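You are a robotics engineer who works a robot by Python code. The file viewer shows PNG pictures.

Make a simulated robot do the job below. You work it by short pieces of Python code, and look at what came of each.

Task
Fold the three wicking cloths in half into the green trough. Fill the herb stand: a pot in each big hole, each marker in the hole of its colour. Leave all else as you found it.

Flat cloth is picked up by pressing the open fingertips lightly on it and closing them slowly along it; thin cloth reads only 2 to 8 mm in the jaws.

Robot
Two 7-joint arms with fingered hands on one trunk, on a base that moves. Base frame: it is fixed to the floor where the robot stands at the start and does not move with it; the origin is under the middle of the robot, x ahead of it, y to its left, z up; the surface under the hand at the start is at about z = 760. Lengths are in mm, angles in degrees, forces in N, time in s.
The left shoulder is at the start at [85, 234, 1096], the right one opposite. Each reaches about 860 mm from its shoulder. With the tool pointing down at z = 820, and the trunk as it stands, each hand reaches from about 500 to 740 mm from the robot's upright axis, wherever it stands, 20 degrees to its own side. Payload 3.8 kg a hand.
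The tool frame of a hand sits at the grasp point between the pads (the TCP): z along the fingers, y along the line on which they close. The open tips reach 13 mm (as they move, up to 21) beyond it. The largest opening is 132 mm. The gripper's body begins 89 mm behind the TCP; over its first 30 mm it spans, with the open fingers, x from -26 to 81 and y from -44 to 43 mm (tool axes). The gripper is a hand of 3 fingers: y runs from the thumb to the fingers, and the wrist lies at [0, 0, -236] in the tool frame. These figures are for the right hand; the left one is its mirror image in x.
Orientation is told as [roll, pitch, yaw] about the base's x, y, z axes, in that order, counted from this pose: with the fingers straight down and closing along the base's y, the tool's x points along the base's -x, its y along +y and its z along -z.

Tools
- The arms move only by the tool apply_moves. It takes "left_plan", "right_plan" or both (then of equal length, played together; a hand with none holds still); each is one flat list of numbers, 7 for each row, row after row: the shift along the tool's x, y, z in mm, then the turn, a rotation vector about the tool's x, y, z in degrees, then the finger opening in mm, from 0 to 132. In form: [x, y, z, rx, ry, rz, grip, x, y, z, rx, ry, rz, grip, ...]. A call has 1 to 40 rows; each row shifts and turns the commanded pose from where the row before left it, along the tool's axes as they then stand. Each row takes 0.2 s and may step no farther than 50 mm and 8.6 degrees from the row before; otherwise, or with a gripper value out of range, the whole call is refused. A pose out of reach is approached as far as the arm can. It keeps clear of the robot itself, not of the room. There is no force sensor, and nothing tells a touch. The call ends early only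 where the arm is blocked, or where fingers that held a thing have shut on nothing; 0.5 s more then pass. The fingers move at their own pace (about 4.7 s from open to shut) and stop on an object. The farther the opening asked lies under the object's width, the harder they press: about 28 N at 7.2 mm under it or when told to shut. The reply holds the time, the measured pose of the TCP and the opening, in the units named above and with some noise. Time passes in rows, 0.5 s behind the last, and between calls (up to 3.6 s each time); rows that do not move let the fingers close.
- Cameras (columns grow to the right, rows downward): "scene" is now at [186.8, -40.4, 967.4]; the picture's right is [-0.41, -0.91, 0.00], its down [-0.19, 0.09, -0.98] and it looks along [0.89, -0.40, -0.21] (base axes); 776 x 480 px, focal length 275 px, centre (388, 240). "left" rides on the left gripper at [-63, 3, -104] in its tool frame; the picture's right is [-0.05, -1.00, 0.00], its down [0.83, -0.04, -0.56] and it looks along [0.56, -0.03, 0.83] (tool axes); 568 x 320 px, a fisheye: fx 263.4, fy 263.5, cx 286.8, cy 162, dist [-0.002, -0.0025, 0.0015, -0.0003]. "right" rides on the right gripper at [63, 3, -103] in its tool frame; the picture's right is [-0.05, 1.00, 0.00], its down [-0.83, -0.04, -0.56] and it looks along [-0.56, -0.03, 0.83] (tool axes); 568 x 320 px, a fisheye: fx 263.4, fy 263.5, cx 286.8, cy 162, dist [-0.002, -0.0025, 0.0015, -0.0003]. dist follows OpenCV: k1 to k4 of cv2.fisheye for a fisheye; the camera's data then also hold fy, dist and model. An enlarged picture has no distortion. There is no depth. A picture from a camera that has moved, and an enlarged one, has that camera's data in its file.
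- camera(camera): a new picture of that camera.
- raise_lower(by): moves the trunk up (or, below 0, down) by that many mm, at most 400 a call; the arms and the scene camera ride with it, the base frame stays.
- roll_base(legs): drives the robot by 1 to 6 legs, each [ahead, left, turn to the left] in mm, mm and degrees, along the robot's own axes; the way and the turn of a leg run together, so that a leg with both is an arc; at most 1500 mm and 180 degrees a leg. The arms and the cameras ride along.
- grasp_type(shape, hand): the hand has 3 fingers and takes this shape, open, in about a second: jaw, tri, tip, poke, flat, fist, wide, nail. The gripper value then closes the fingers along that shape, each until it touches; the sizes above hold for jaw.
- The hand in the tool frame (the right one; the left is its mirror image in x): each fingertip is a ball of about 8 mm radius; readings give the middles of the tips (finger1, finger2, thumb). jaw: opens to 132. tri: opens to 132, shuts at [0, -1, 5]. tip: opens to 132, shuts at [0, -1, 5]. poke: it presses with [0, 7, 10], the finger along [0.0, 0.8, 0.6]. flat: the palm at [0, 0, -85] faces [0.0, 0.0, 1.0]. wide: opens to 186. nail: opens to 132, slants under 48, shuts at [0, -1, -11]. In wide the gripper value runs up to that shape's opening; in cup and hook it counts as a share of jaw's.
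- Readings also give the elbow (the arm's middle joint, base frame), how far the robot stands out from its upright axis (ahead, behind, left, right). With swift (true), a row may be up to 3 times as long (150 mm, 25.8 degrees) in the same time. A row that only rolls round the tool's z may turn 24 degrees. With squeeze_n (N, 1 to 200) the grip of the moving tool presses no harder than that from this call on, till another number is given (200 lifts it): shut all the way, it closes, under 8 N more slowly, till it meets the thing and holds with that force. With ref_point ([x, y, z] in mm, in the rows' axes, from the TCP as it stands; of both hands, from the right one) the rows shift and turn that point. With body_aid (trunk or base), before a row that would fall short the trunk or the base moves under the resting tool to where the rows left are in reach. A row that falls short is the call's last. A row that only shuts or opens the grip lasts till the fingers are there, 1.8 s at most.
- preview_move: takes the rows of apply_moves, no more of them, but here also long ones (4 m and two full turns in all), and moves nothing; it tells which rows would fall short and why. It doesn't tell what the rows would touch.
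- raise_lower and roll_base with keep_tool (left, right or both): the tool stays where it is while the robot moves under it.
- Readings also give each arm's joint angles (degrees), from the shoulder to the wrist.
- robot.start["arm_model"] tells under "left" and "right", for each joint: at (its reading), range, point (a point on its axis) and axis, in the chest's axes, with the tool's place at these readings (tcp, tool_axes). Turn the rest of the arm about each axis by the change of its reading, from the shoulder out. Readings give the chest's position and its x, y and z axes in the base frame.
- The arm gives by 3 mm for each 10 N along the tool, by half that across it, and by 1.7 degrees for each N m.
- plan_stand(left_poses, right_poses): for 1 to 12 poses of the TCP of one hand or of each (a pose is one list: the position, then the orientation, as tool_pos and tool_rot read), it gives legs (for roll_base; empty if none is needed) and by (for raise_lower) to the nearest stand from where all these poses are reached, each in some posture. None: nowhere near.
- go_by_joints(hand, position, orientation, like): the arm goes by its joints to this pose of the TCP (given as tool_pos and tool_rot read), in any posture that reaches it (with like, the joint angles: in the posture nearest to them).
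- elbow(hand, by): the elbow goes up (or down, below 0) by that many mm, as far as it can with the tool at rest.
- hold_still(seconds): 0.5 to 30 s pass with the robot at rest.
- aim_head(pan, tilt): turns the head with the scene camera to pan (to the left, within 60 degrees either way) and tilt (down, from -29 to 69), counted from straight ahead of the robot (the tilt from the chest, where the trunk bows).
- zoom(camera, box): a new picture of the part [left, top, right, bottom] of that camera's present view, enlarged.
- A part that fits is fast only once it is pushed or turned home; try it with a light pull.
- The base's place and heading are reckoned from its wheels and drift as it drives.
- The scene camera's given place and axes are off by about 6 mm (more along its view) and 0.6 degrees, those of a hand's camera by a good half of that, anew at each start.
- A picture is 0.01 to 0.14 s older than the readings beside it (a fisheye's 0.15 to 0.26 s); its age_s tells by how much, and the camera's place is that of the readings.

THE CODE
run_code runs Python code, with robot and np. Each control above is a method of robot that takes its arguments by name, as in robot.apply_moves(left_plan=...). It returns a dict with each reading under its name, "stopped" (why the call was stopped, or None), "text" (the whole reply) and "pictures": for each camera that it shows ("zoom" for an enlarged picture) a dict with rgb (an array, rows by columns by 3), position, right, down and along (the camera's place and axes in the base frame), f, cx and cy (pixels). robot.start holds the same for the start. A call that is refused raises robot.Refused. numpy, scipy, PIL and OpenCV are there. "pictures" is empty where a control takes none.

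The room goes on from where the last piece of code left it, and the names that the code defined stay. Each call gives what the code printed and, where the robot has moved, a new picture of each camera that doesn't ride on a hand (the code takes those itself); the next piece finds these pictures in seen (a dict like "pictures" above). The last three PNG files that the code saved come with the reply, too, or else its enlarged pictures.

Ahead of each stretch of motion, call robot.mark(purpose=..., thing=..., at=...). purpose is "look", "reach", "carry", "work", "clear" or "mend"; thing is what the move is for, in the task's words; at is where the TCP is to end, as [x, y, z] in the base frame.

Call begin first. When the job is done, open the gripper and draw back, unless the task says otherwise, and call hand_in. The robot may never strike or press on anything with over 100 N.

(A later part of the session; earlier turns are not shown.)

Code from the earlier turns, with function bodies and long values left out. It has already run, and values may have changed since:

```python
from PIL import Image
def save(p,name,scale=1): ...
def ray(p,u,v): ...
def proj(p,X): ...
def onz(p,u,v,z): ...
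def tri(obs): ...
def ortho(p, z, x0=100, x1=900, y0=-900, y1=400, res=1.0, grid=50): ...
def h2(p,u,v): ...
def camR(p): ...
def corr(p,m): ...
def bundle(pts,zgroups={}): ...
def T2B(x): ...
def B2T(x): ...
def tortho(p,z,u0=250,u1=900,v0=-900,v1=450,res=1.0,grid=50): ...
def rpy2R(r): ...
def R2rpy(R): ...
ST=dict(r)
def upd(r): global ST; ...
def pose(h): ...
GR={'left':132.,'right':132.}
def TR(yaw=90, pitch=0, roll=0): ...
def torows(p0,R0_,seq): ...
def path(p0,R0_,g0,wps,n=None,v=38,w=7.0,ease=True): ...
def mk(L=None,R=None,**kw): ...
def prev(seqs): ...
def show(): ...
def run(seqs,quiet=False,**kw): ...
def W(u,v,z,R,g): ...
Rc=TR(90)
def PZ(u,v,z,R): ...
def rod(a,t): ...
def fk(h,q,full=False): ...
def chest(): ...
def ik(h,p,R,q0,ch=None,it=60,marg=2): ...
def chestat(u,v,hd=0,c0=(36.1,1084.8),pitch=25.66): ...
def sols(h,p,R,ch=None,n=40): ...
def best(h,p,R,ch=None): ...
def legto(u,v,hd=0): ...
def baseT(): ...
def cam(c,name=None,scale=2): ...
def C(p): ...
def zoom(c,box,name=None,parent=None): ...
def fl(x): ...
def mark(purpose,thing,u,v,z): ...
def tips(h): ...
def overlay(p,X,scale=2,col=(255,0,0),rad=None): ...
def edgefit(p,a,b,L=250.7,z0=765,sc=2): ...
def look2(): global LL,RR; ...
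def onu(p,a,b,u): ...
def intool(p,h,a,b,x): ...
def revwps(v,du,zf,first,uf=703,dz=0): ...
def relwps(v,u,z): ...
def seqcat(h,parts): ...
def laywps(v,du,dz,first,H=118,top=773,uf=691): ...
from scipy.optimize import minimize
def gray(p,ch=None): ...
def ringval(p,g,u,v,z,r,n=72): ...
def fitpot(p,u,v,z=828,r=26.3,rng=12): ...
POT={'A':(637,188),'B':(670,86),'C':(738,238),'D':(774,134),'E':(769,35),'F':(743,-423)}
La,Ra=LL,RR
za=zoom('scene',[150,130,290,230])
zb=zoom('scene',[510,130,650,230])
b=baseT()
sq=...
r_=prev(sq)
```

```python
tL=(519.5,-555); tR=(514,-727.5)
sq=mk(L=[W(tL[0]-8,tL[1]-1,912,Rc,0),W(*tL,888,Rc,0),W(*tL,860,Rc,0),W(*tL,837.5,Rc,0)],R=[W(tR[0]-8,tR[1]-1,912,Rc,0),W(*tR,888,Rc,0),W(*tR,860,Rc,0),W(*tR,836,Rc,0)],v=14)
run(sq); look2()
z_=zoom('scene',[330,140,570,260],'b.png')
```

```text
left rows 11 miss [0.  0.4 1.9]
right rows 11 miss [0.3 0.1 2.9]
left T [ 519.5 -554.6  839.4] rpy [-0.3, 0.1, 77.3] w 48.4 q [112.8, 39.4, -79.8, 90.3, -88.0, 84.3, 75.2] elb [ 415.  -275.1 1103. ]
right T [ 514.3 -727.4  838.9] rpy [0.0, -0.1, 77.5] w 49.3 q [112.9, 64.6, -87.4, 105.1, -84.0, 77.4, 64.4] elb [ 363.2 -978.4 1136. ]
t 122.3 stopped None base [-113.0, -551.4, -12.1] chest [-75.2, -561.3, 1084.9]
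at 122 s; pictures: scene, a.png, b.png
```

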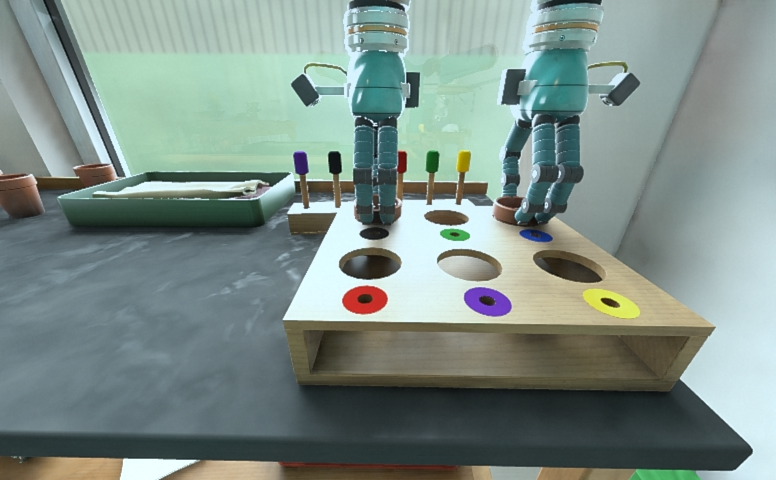

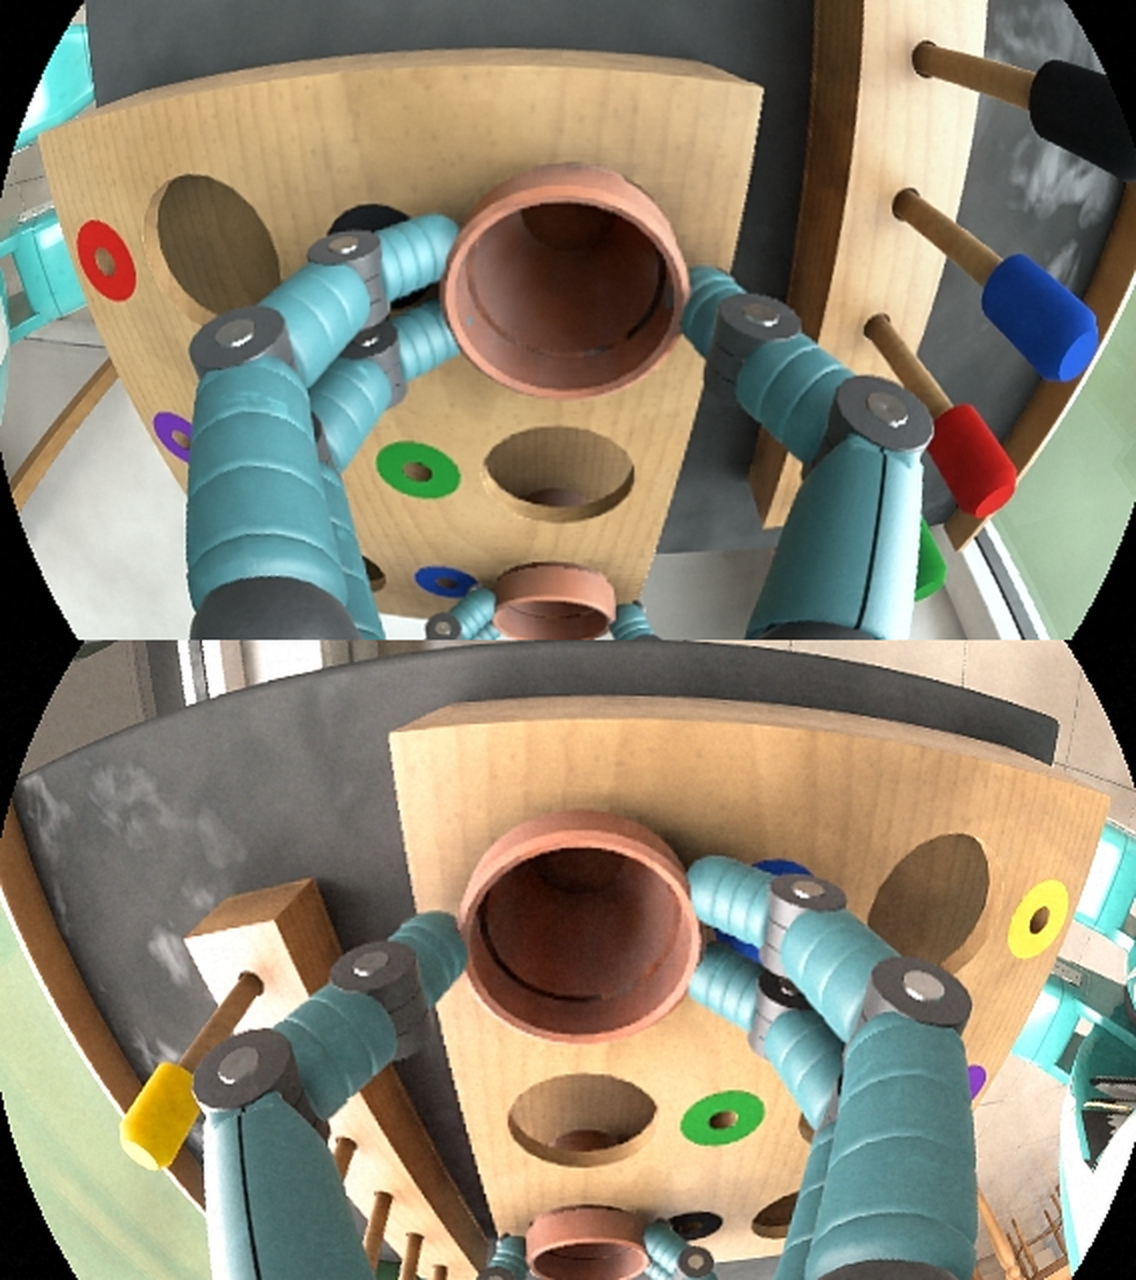

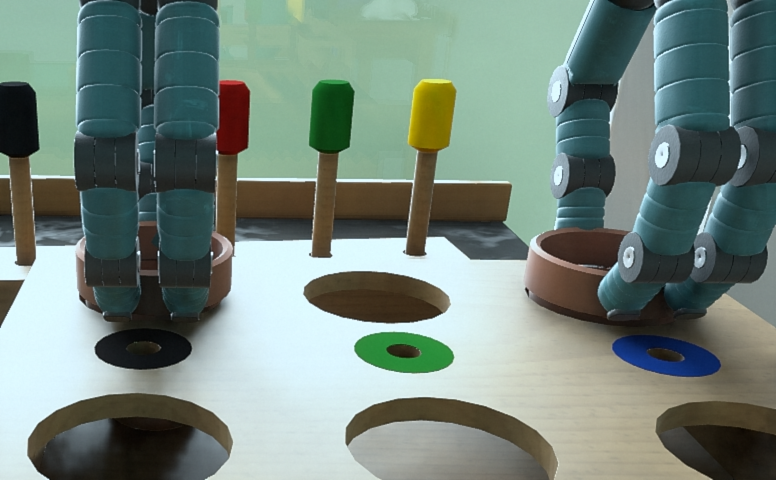

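```python
def release_lift(hs,opening,nxt,zup=875,n1=3,v=32):
    """open in place, rise straight, then on through the waypoints nxt[h]"""
    sq={}; pre={}
    for h in hs:
        p,R=pose(h); w0=ST[h+'_gripper_width']
        pre[h]=[(p+[0,0,0.7*(i+1)],R,opening) for i in range(n1)]
    wp={h:[(np.r_[pre[h][-1][0][:2],zup],pre[h][-1][1],opening+4)]+nxt[h] for h in hs}
    n=max(len(path(*pre[h][-1],wp[h],v=v)) for h in hs)
    return {h:pre[h]+path(*pre[h][-1],wp[h],n=n) for h in hs}
mark("clear","pots",517,-440,920)
b=baseT()
sq=release_lift(['left','right'],68,{'left':[W(519,-530,912,Rc,78),W(b[0]+505,b[1]+120,920,Rc,80)],'right':[W(516,-700,912,Rc,78),W(b[0]+530,b[1]-45,920,Rc,80)]})
r=run(sq)
z_=zoom('scene',[330,140,570,260],'b.png')
if not r['stopped']:
    mark("reach","pots",637,188,828)
    r=upd(robot.roll_base(legs=[legto(128,65)])); show(); print(baseT())
    look2()
    print('A',fitpot(LL,*POT['A'],829),'E',fitpot(RR,*POT['E'],829),fitpot(LL,*POT['E'],829),'B',fitpot(RR,*POT['B'],829),fitpot(LL,*POT['B'],829))
```

```text
left rows 11 miss [-0.1 -0.4 -1.6]
right rows 11 miss [-0.1  0.4 -2.7]
left T [ 514.9 -443.2  918.4] rpy [0.2, 0.2, 77.3] w 79.2 q [115.6, 59.3, -75.2, 101.4, -80.0, 90.4, 67.7] elb [ 375.9 -178.4 1146.9]
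right T [ 539.9 -607.4  917.3] rpy [0.0, 0.1, 77.5] w 79.2 q [124.3, 46.3, -85.0, 88.4, -76.0, 85.4, 68.1] elb [ 402.9 -872.  1171. ]
t 125.9 stopped None base [-113.0, -551.4, -12.2] chest [-74.5, -561.7, 1084.1]
left T [624.8 168.9 918.1] rpy [0.2, 0.1, 77.2] w 79.2 q [115.6, 59.3, -75.3, 101.3, -80.0, 90.5, 67.8] elb [ 486.6  434.6 1147. ]
right T [649.3   4.3 917. ] rpy [0.0, 0.1, 77.4] w 79.2 q [124.3, 46.4, -85.0, 88.5, -76.0, 85.4, 68.1] elb [ 511.9 -259.7 1170. ]
t 131.8 stopped None base [128.5, 23.4, -12.4] chest [165.9, 12.4, 1084.5]
[120.3  50.9   0.2]
A (array([633.2, 175. ,  27. ]), np.float64(50.0)) E (array([773.6,  28.8,  25.8]), np.float64(4.636635892074683)) (array([762.5,  22.8,  26.8]), np.float64(25.09908966660765)) B (array([663.4,  68. ,  27.4]), np.float64(45.13301951562166)) (array([663.6,  73.4,  27.4]), np.float64(48.12872293173841))
at 132 s; pictures: scene, b.png, a.png
```

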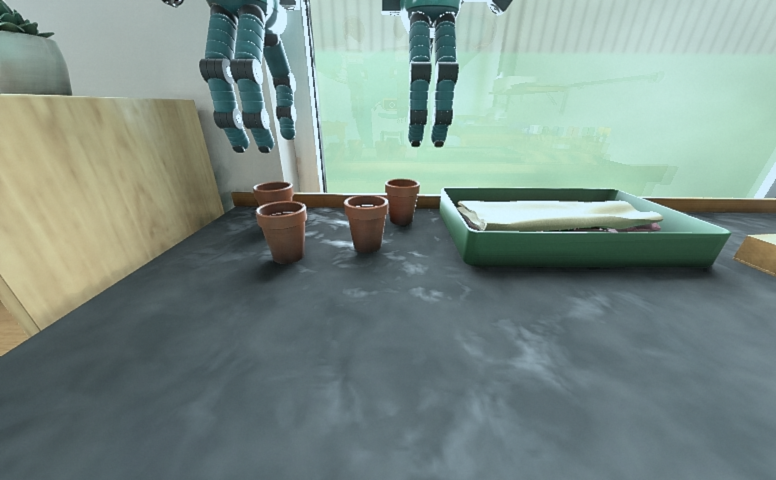

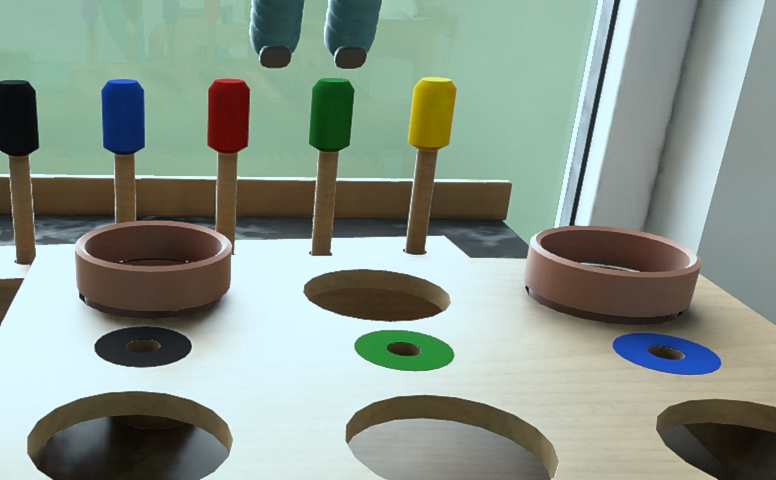

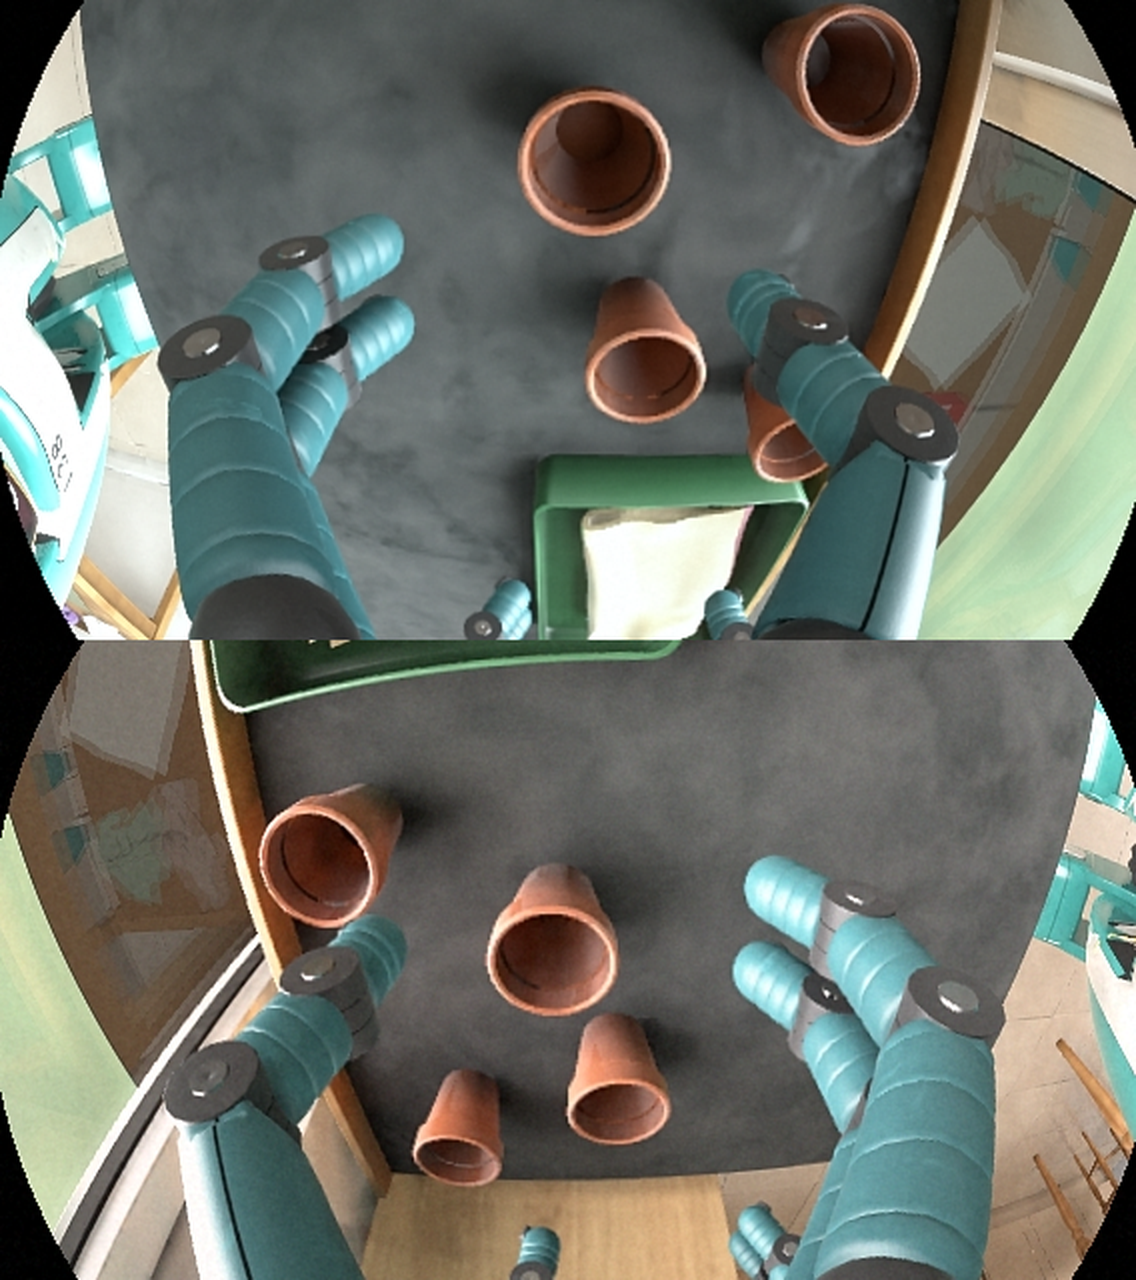

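```python
def relook_pot(p,uv,rng=20):
    x,s=fitpot(p,uv[0],uv[1],829,27,rng); return x,s
(xA,sA),(xE,sE)=relook_pot(LL,(633,175),6),relook_pot(RR,(762,18),15); print(xA,sA,xE,sE)
assert sA>35 and sE>35
sq=mk(L=[W(xA[0]+1,xA[1],880,Rc,80),W(xA[0]+1,xA[1],850,Rc,78)],R=[W(xE[0]-25,xE[1]-3,897,Rc,80),W(xE[0],xE[1],870,Rc,80),W(xE[0],xE[1],850,Rc,78)],v=26)
r_=prev(sq)
if 'fall short' not in r_['text']:
    run(sq); look2()
    (xA,sA),(xE,sE)=relook_pot(LL,xA,8),relook_pot(RR,xE,8); print(xA,sA,xE,sE)
```

```text
[631.5 175.   27. ] 50.0 [760.3  14.3  27. ] 50.0
every row is in reach
left fingertips at the last pose, as now bent (base frame): [[612.0, 55.0, 845.0], [607.0, 32.0, 845.0], [704.0, 23.0, 846.0]]
right fingertips at the last pose, as now bent (base frame): [[696.0, -153.0, 845.0], [701.0, -129.0, 845.0], [793.0, -162.0, 846.0]]
left rows 8 miss [-0.1  0.7 -0.1]
right rows 8 miss [ 0.4  0.5 -0.3]
left T [632.4 175.7 849.9] rpy [0.2, 0.1, 77.3] w 78.9 q [109.0, 58.0, -78.0, 100.8, -86.4, 84.6, 66.7] elb [ 489.4  437.5 1111.9]
right T [760.7  14.8 849.7] rpy [-0.2, 0.0, 77.4] w 78.9 q [118.0, 28.8, -86.7, 49.2, -79.3, 83.9, 44.9] elb [ 529.4 -173.5 1111. ]
t 133.9 stopped None base [128.5, 23.6, -12.4] chest [166.0, 12.9, 1084.5]
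[634. 177.  27.] 50.0 [763.1  17.5  27. ] 45.33417226606636
at 134 s; pictures: scene, a.png
```

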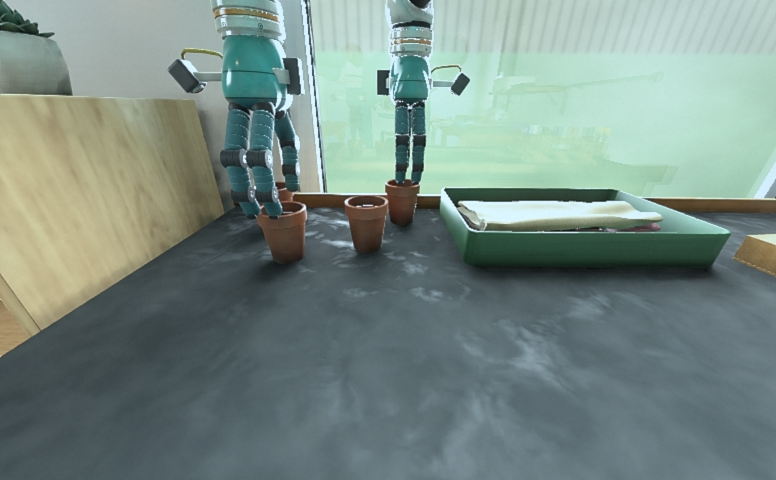

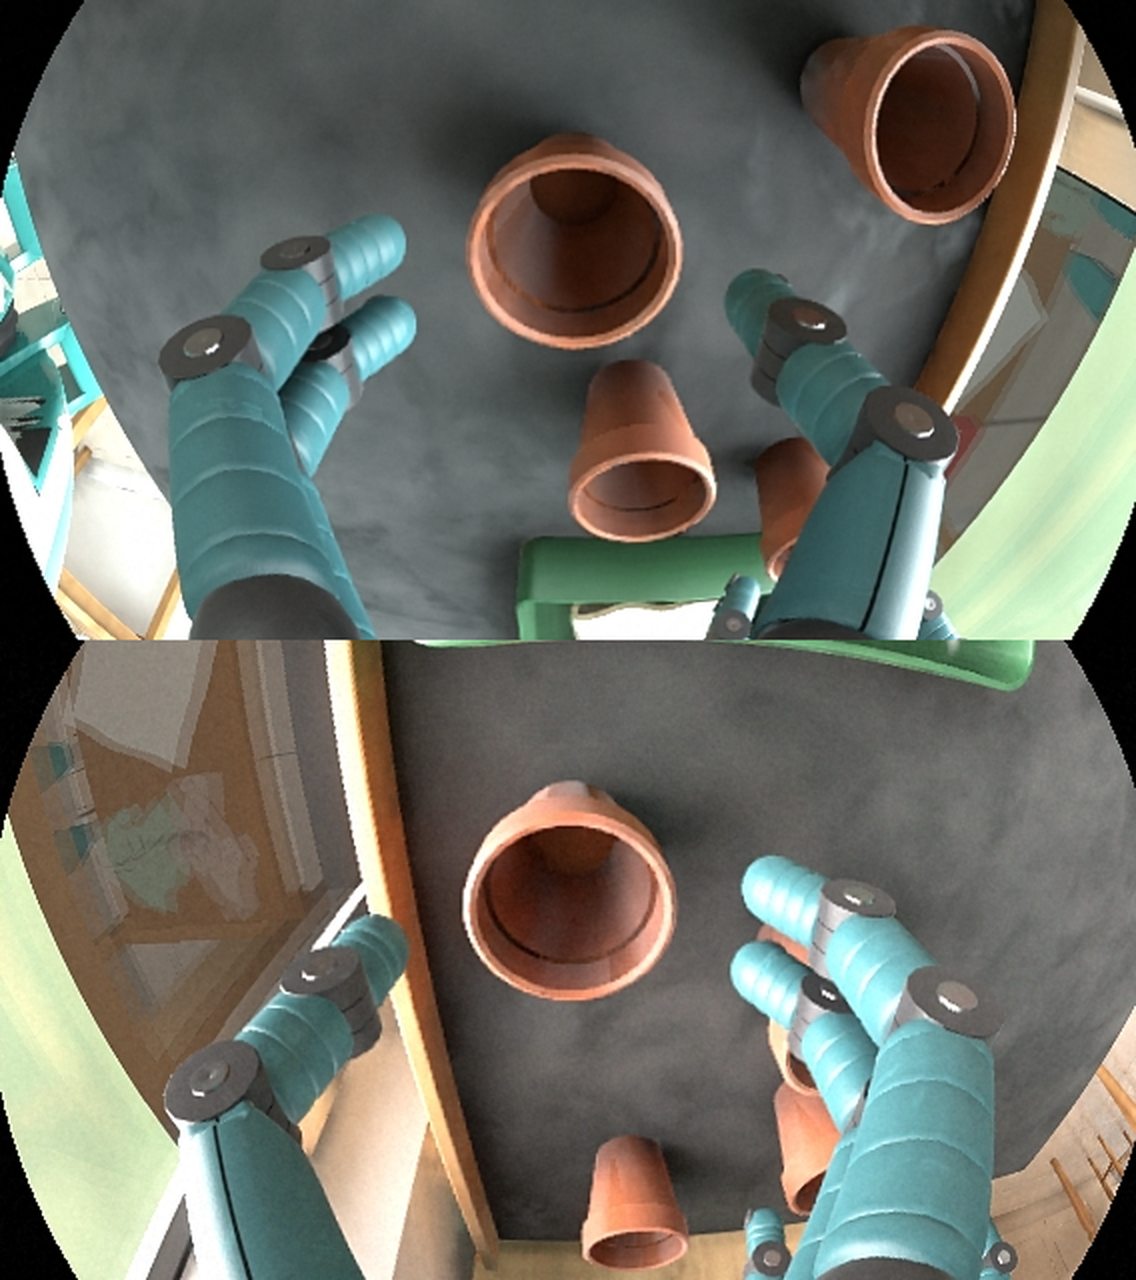

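```python
def fitpot(p,u,v,z=829,r=27,rng=12):
    p=C(p); g=gray(p)
    def sc(x):
        m=ringval(p,g,x[0],x[1],z,x[2]); i=ringval(p,g,x[0],x[1],z,x[2]-3.0); o=ringval(p,g,x[0],x[1],z,x[2]+3.0)
        d=np.clip(np.minimum(m-i,m-o),-10,200); return -np.nansum(np.sign(d)*np.sqrt(np.abs(d)*50))/72
    c=min(([u+a,v+b,r] for a in np.arange(-rng,rng+1,1.5) for b in np.arange(-rng,rng+1,1.5)),key=sc)
    o=minimize(sc,c,method='Nelder-Mead',options=dict(initial_simplex=[c]+list(np.array(c)+np.eye(3)),xatol=0.05,fatol=0.01)); return o.x,-o.fun
def grab_pots(xl,xr):
    sq=mk(L=[W(xl[0]+1.5,xl[1],838,Rc,76),W(xl[0]+1.5,xl[1],828,Rc,72)],R=[W(xr[0]+0.5,xr[1],838,Rc,76),W(xr[0]+0.5,xr[1],827,Rc,72)],n=3)
    for h in sq: sq[h].append((sq[h][-1][0],sq[h][-1][1],0))
    run(sq,squeeze_n=14); look2()
    for h,p in(('left',LL),('right',RR)):
        t=B2T(pose(h)[0]); x,s=fitpot(p,t[0],t[1],829,27,5); print(h,'pot-TCP',x[:2]-t[:2],x[2],s)
(xA,sA),(xE,sE)=relook_pot(LL,xA,5),relook_pot(RR,xE,5); print(xA,sA,xE,sE)
grab_pots(xA,xE)
```

```text
[633.3 176.5  26.9] 71.20455851407304 [762.8  18.4  26.8] 59.40299730480285
left rows 4 miss [ 0.2 -0.3  0.3]
right rows 4 miss [-0.3  0.4  0. ]
left T [635.1 176.2 828.3] rpy [-0.3, 0.1, 77.7] w 49.3 q [107.0, 57.2, -78.9, 100.5, -88.9, 82.6, 67.3] elb [ 490.6  436.4 1101. ]
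right T [763.   18.8 827. ] rpy [0.3, 0.0, 77.5] w 49.6 q [116.2, 26.4, -87.1, 45.7, -79.7, 82.7, 43.5] elb [ 529.3 -163.5 1096.9]
t 136.3 stopped None base [128.5, 23.6, -12.4] chest [166.1, 12.9, 1084.5]
left pot-TCP [-2.1  0.2] 26.888727567293156 56.35806604486201
right pot-TCP [-0.5  0.5] 27.24090889759994 55.55667983325601
at 136 s; pictures: scene, a.png
```

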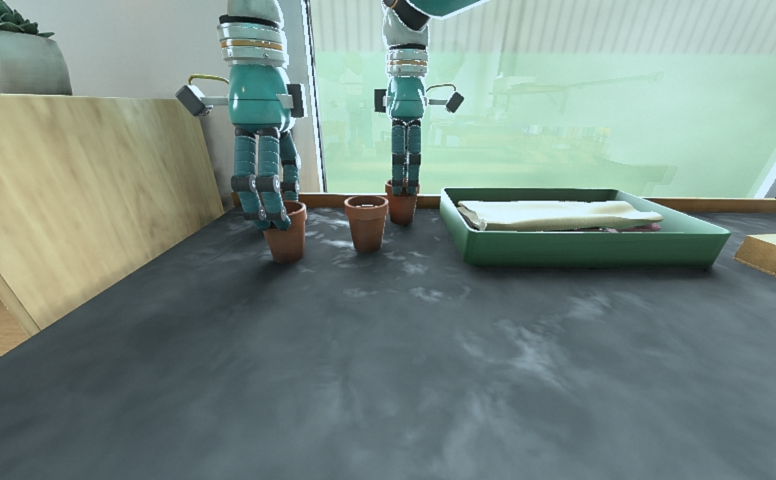

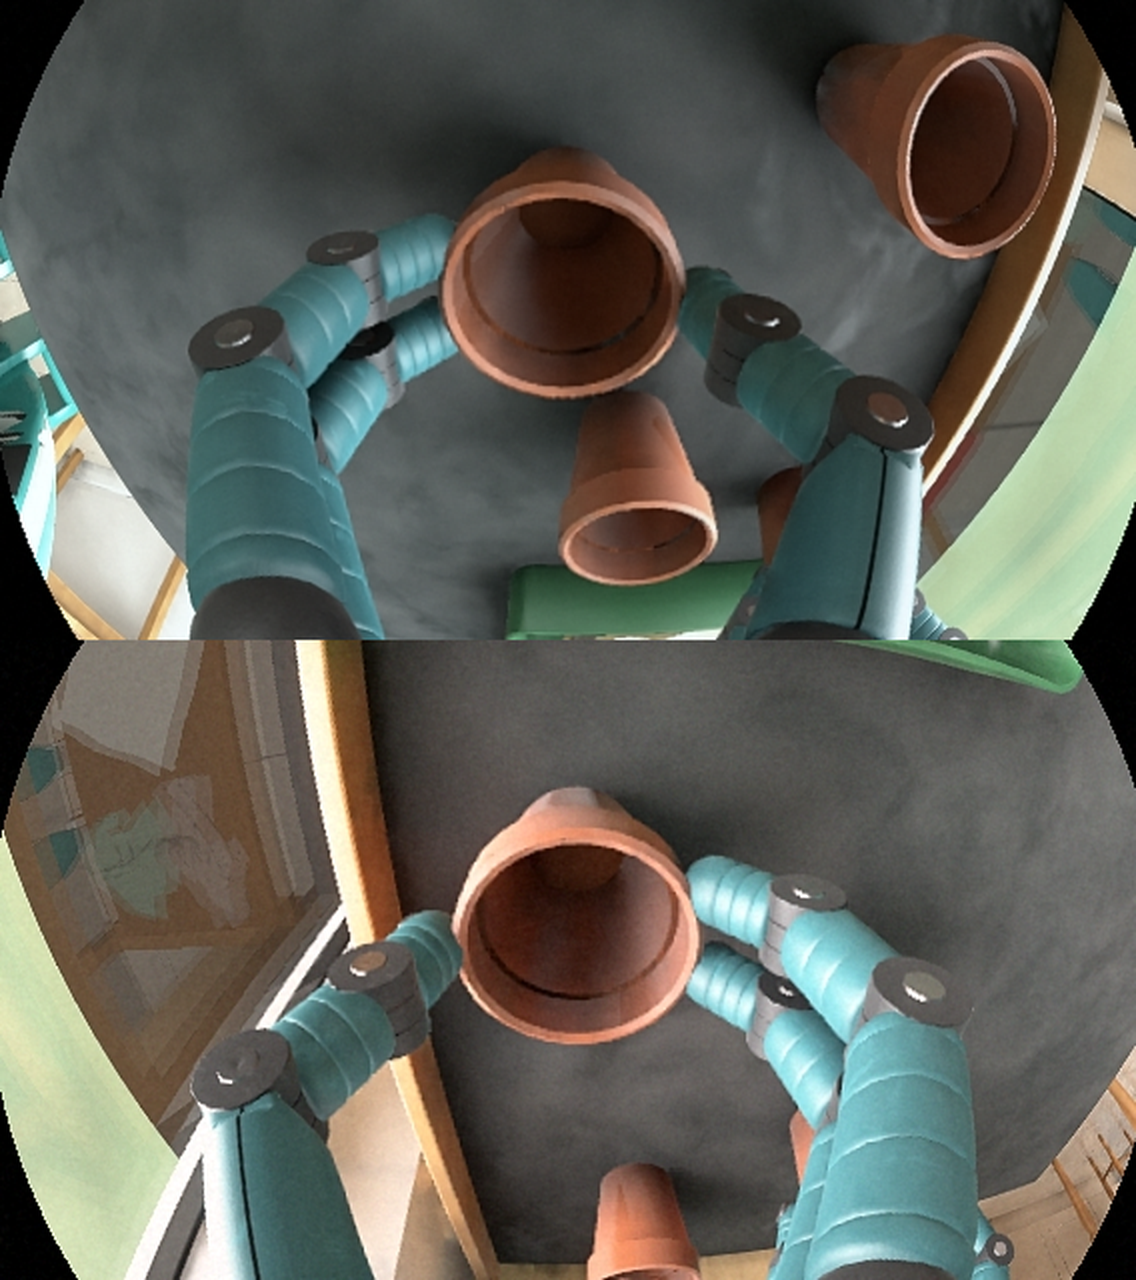

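```python
def circ_fit(p,u,v,z=821,r=27.2,rng=16):
    # a dark hole in the bright wooden top
    p=C(p); g=gray(p,[0.4,0.4,0.2])
    def sc(x):
        i=ringval(p,g,x[0],x[1],z,x[2]-1.2); o=ringval(p,g,x[0],x[1],z,x[2]+1.2)
        d=np.clip(o-i,-10,60); return -np.nansum(np.sign(d)*np.sqrt(np.abs(d)*50))/72
    c=min(([u+a,v+b,r] for a in np.arange(-rng,rng+1,1.0) for b in np.arange(-rng,rng+1,1.0)),key=sc)
    o=minimize(sc,c,method='Nelder-Mead',options=dict(initial_simplex=[c]+list(np.array(c)+0.7*np.eye(3)),xatol=0.05,fatol=0.01)); return o.x,-o.fun
mark("carry","pots",409,-555,839)
b=baseT(); pl=B2T(pose('left')[0]); pr=B2T(pose('right')[0])
sq=mk(L=[W(pl[0],pl[1],875,Rc,0),W(pl[0]-15,pl[1]-20,916,Rc,0),W(b[0]+445,b[1]+6,925,Rc,0)],R=[W(pr[0],pr[1],875,Rc,0),W(pr[0]-25,pr[1]-20,918,Rc,0),W(b[0]+445,b[1]-167,925,Rc,0)],v=32)
r_=prev(sq)
if 'fall short' not in r_['text']:
    r=run(sq)
    if not r['stopped'] and ST['left_gripper_width']>45 and ST['right_gripper_width']>45:
        r=upd(robot.roll_base(legs=[legto(-15,-565)])); show(); print(baseT())
    look2(); S=cam('scene')
    Image.fromarray(np.hstack([tortho(C(LL),821,u0=320,u1=600,v0=-800,v1=-490,res=0.5),tortho(C(RR),821,u0=320,u1=600,v0=-800,v1=-490,res=0.5)])).save('c.png')
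```

```text
every row is in reach
left fingertips at the last pose, as now bent (base frame): [[535.0, -48.0, 920.0], [529.0, -72.0, 920.0], [596.0, -75.0, 921.0]]
right fingertips at the last pose, as now bent (base frame): [[491.0, -241.0, 920.0], [495.0, -217.0, 920.0], [558.0, -244.0, 921.0]]
left rows 12 miss [-0.7  0.3 -0.6]
right rows 12 miss [-1.2  0.1 -0.6]
left T [564.6  57.3 924.4] rpy [0.2, -0.1, 77.3] w 49.3 q [120.3, 44.2, -74.6, 103.7, -79.3, 90.7, 86.1] elb [ 516.6  352.2 1152.1]
right T [ 564.1 -115.8  924.4] rpy [0.0, -0.1, 77.3] w 49.6 q [121.4, 72.5, -82.7, 118.1, -75.5, 84.5, 71.5] elb [ 442.5 -388.7 1181. ]
t 139.1 stopped None base [128.5, 23.6, -12.4] chest [166.4, 13.1, 1084.5]
left T [ 431.1 -560.4  924.7] rpy [0.2, 0.0, 77.2] w 49.3 q [120.3, 44.2, -74.6, 103.7, -79.3, 90.7, 86.0] elb [ 383.2 -265.6 1151.9]
right T [ 430.3 -734.2  924.4] rpy [0.1, 0.0, 77.3] w 49.6 q [121.5, 72.4, -82.8, 117.9, -75.4, 84.6, 71.4] elb [  308.1 -1007.2  1180.9]
t 145.1 stopped None base [-138.0, -553.5, -12.6] chest [-99.4, -560.4, 1084.5]
[ -13.9 -570.3    0. ]
at 145 s; pictures: scene, a.png, c.png
```

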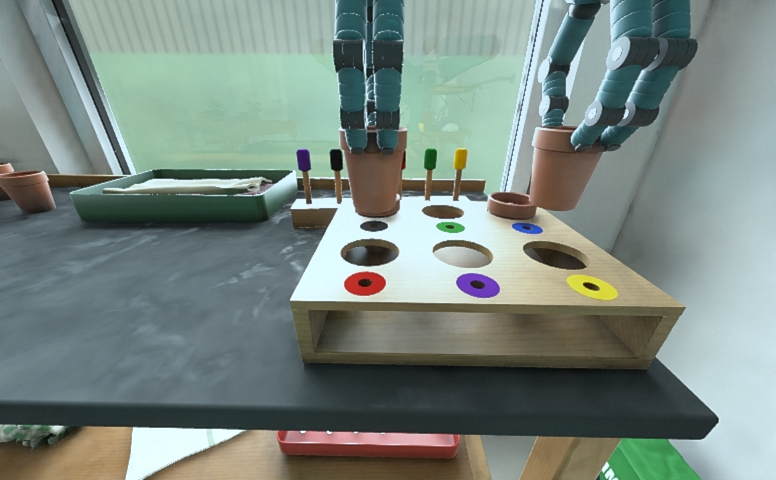

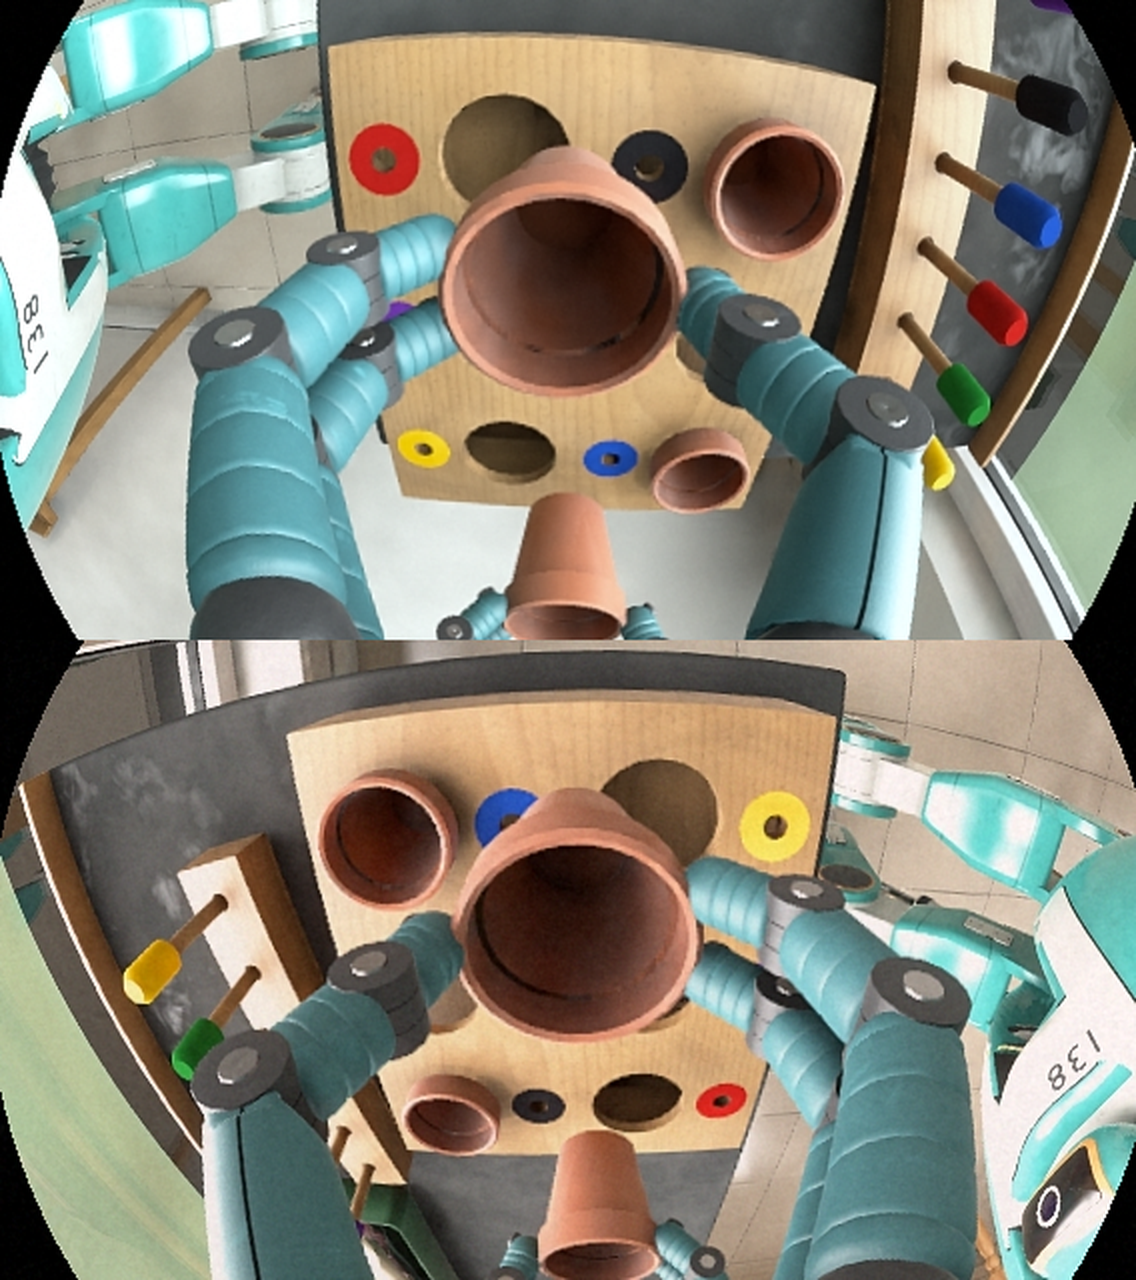

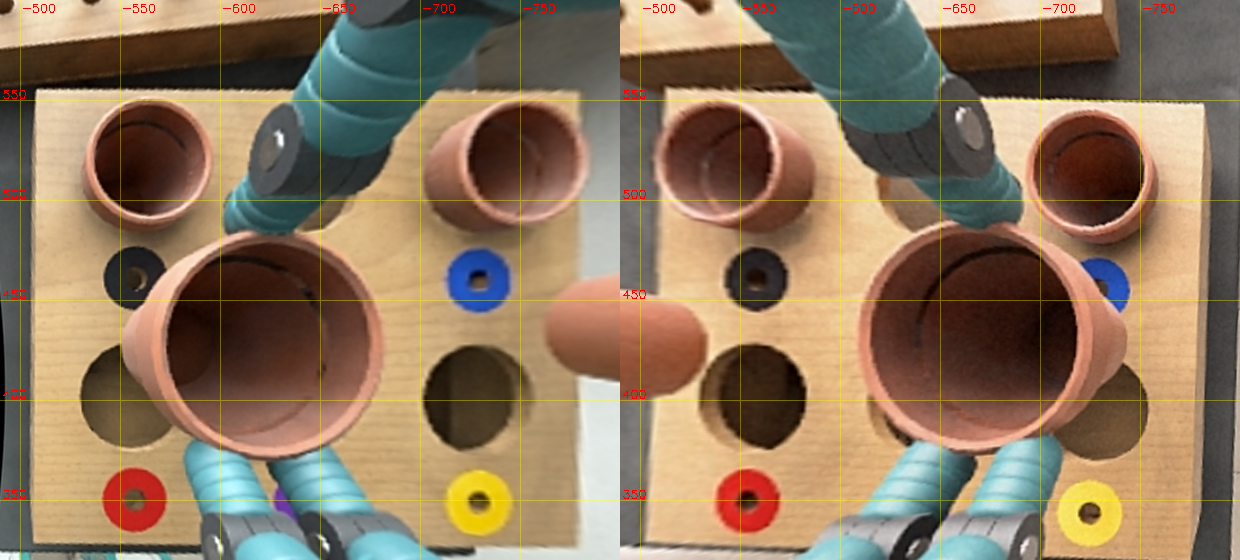

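```python
print(circ_fit(LL,401,-557,rng=4),circ_fit(RR,395,-726,rng=4))
tL=(403.5,-557); tR=(395.5,-727)
sq=mk(L=[W(tL[0]+5,tL[1],910,Rc,0),W(*tL,888,Rc,0),W(*tL,860,Rc,0),W(*tL,838.5,Rc,0)],R=[W(tR[0]+6,tR[1]-1,910,Rc,0),W(*tR,888,Rc,0),W(*tR,860,Rc,0),W(*tR,837.5,Rc,0)],v=14)
r_=prev(sq)
if 'fall short' not in r_['text']:
    run(sq); look2()
    z_=zoom('scene',[310,160,630,330],'b.png')
```

```text
(array([ 402.4, -554.8,   26.1]), np.float64(35.87268039559768)) (array([ 395.9, -729. ,   26. ]), np.float64(31.515380068495226))
every row is in reach
left fingertips at the last pose, as now bent (base frame): [[243.0, -613.0, 833.0], [238.0, -637.0, 833.0], [305.0, -639.0, 834.0]]
right fingertips at the last pose, as now bent (base frame): [[194.0, -800.0, 832.0], [198.0, -777.0, 833.0], [260.0, -803.0, 834.0]]
left rows 10 miss [ 0.5 -0.8  0.7]
right rows 10 miss [ 0.1 -0.9  1.4]
left T [ 404.  -557.8  839.2] rpy [0.1, -0.1, 77.2] w 49.9 q [112.6, 43.1, -79.6, 110.9, -88.9, 84.0, 92.2] elb [ 387.2 -260.7 1106.1]
right T [ 395.6 -727.9  838.9] rpy [0.2, 0.0, 77.3] w 49.6 q [113.8, 70.4, -88.1, 126.3, -87.0, 75.9, 80.2] elb [  317.6 -1007.9  1145.9]
t 147.5 stopped None base [-138.1, -553.7, -12.6] chest [-99.6, -561.4, 1084.4]
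at 148 s; pictures: scene, a.png, b.png
```

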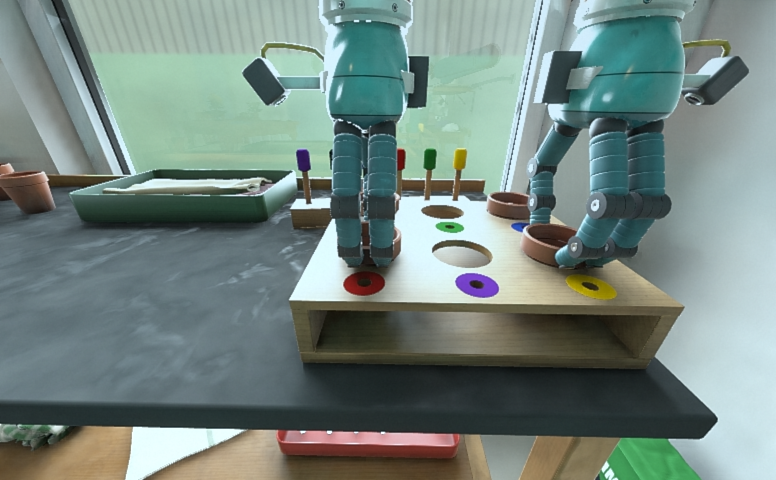

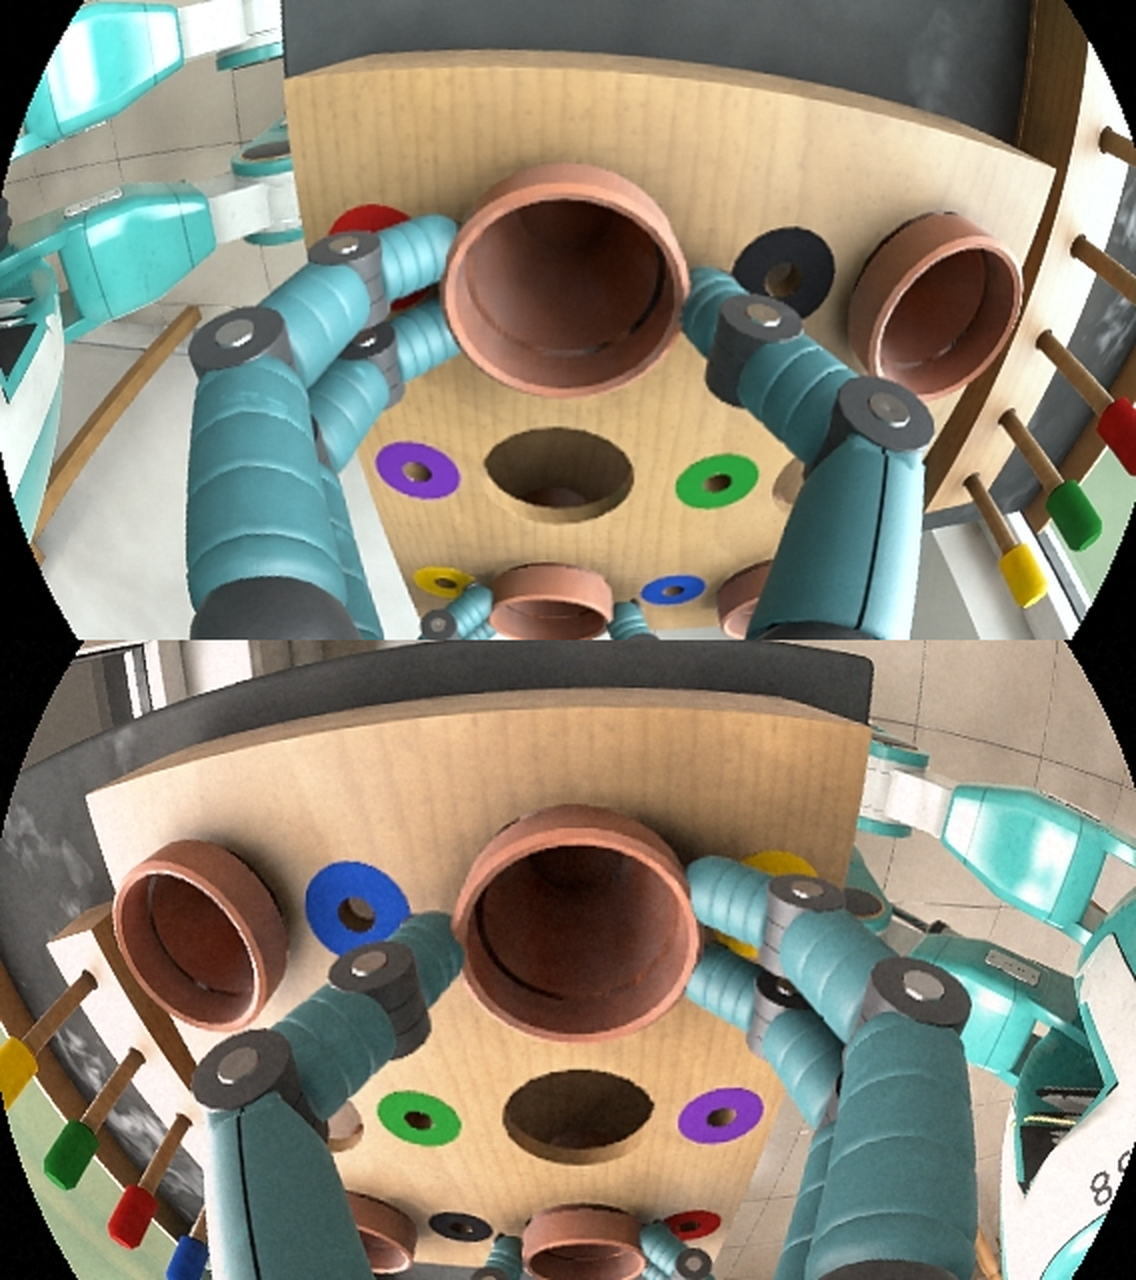

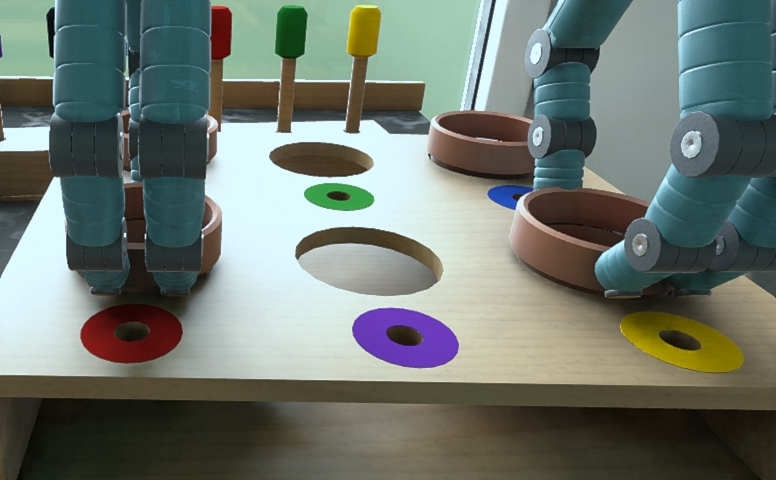

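```python
mark("clear","pots",540,-410,920)
b=baseT()
sq=release_lift(['left','right'],68,{'left':[W(420,-540,912,Rc,78),W(b[0]+560,b[1]+165,922,Rc,80)],'right':[W(410,-710,912,Rc,78),W(b[0]+535,b[1]+5,922,Rc,80)]})
r=run(sq)
z_=zoom('scene',[310,160,630,330],'b.png')
if not r['stopped']:
    mark("reach","pots",733,225,828)
    r=upd(robot.roll_base(legs=[legto(115,55)])); show(); print(baseT())
    look2()
    (xC,sC),(xB,sB)=relook_pot(LL,(730,218),22),relook_pot(RR,(660,62),22); print(xC,sC,xB,sB)
```

```text
left rows 14 miss [-1.2  1.1 -0.6]
right rows 14 miss [-0.7  0.8 -0.8]
left T [ 544.8 -404.4  921.4] rpy [-0.1, 0.1, 77.6] w 78.6 q [113.7, 60.2, -74.0, 89.6, -81.8, 92.4, 55.3] elb [ 350. -177. 1140.]
right T [ 520.3 -564.7  921.2] rpy [0.0, 0.1, 77.3] w 78.6 q [125.0, 38.0, -83.4, 80.6, -76.4, 87.2, 69.1] elb [ 386.9 -831.6 1165.9]
t 151.5 stopped None base [-138.1, -553.7, -12.6] chest [-99.7, -561.2, 1084.5]
left T [668.1 218.1 921.7] rpy [-0.3, 0.1, 77.7] w 78.6 q [113.8, 60.2, -74.1, 89.8, -81.9, 92.4, 55.5] elb [ 473.   445.9 1139.8]
right T [643.8  58.4 921.2] rpy [-0.2, 0.0, 77.4] w 78.6 q [125.0, 38.1, -83.4, 80.8, -76.5, 87.0, 69.2] elb [ 510.9 -209.6 1166. ]
t 157.3 stopped None base [118.3, 28.8, -12.5] chest [156.9, 19.1, 1084.4]
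[109.2  53.9   0.1]
[735.9 223.5  27.2] 71.11667620018976 [663.5  69.6  27.1] 64.48484269599824
at 157 s; pictures: scene, b.png, a.png
```

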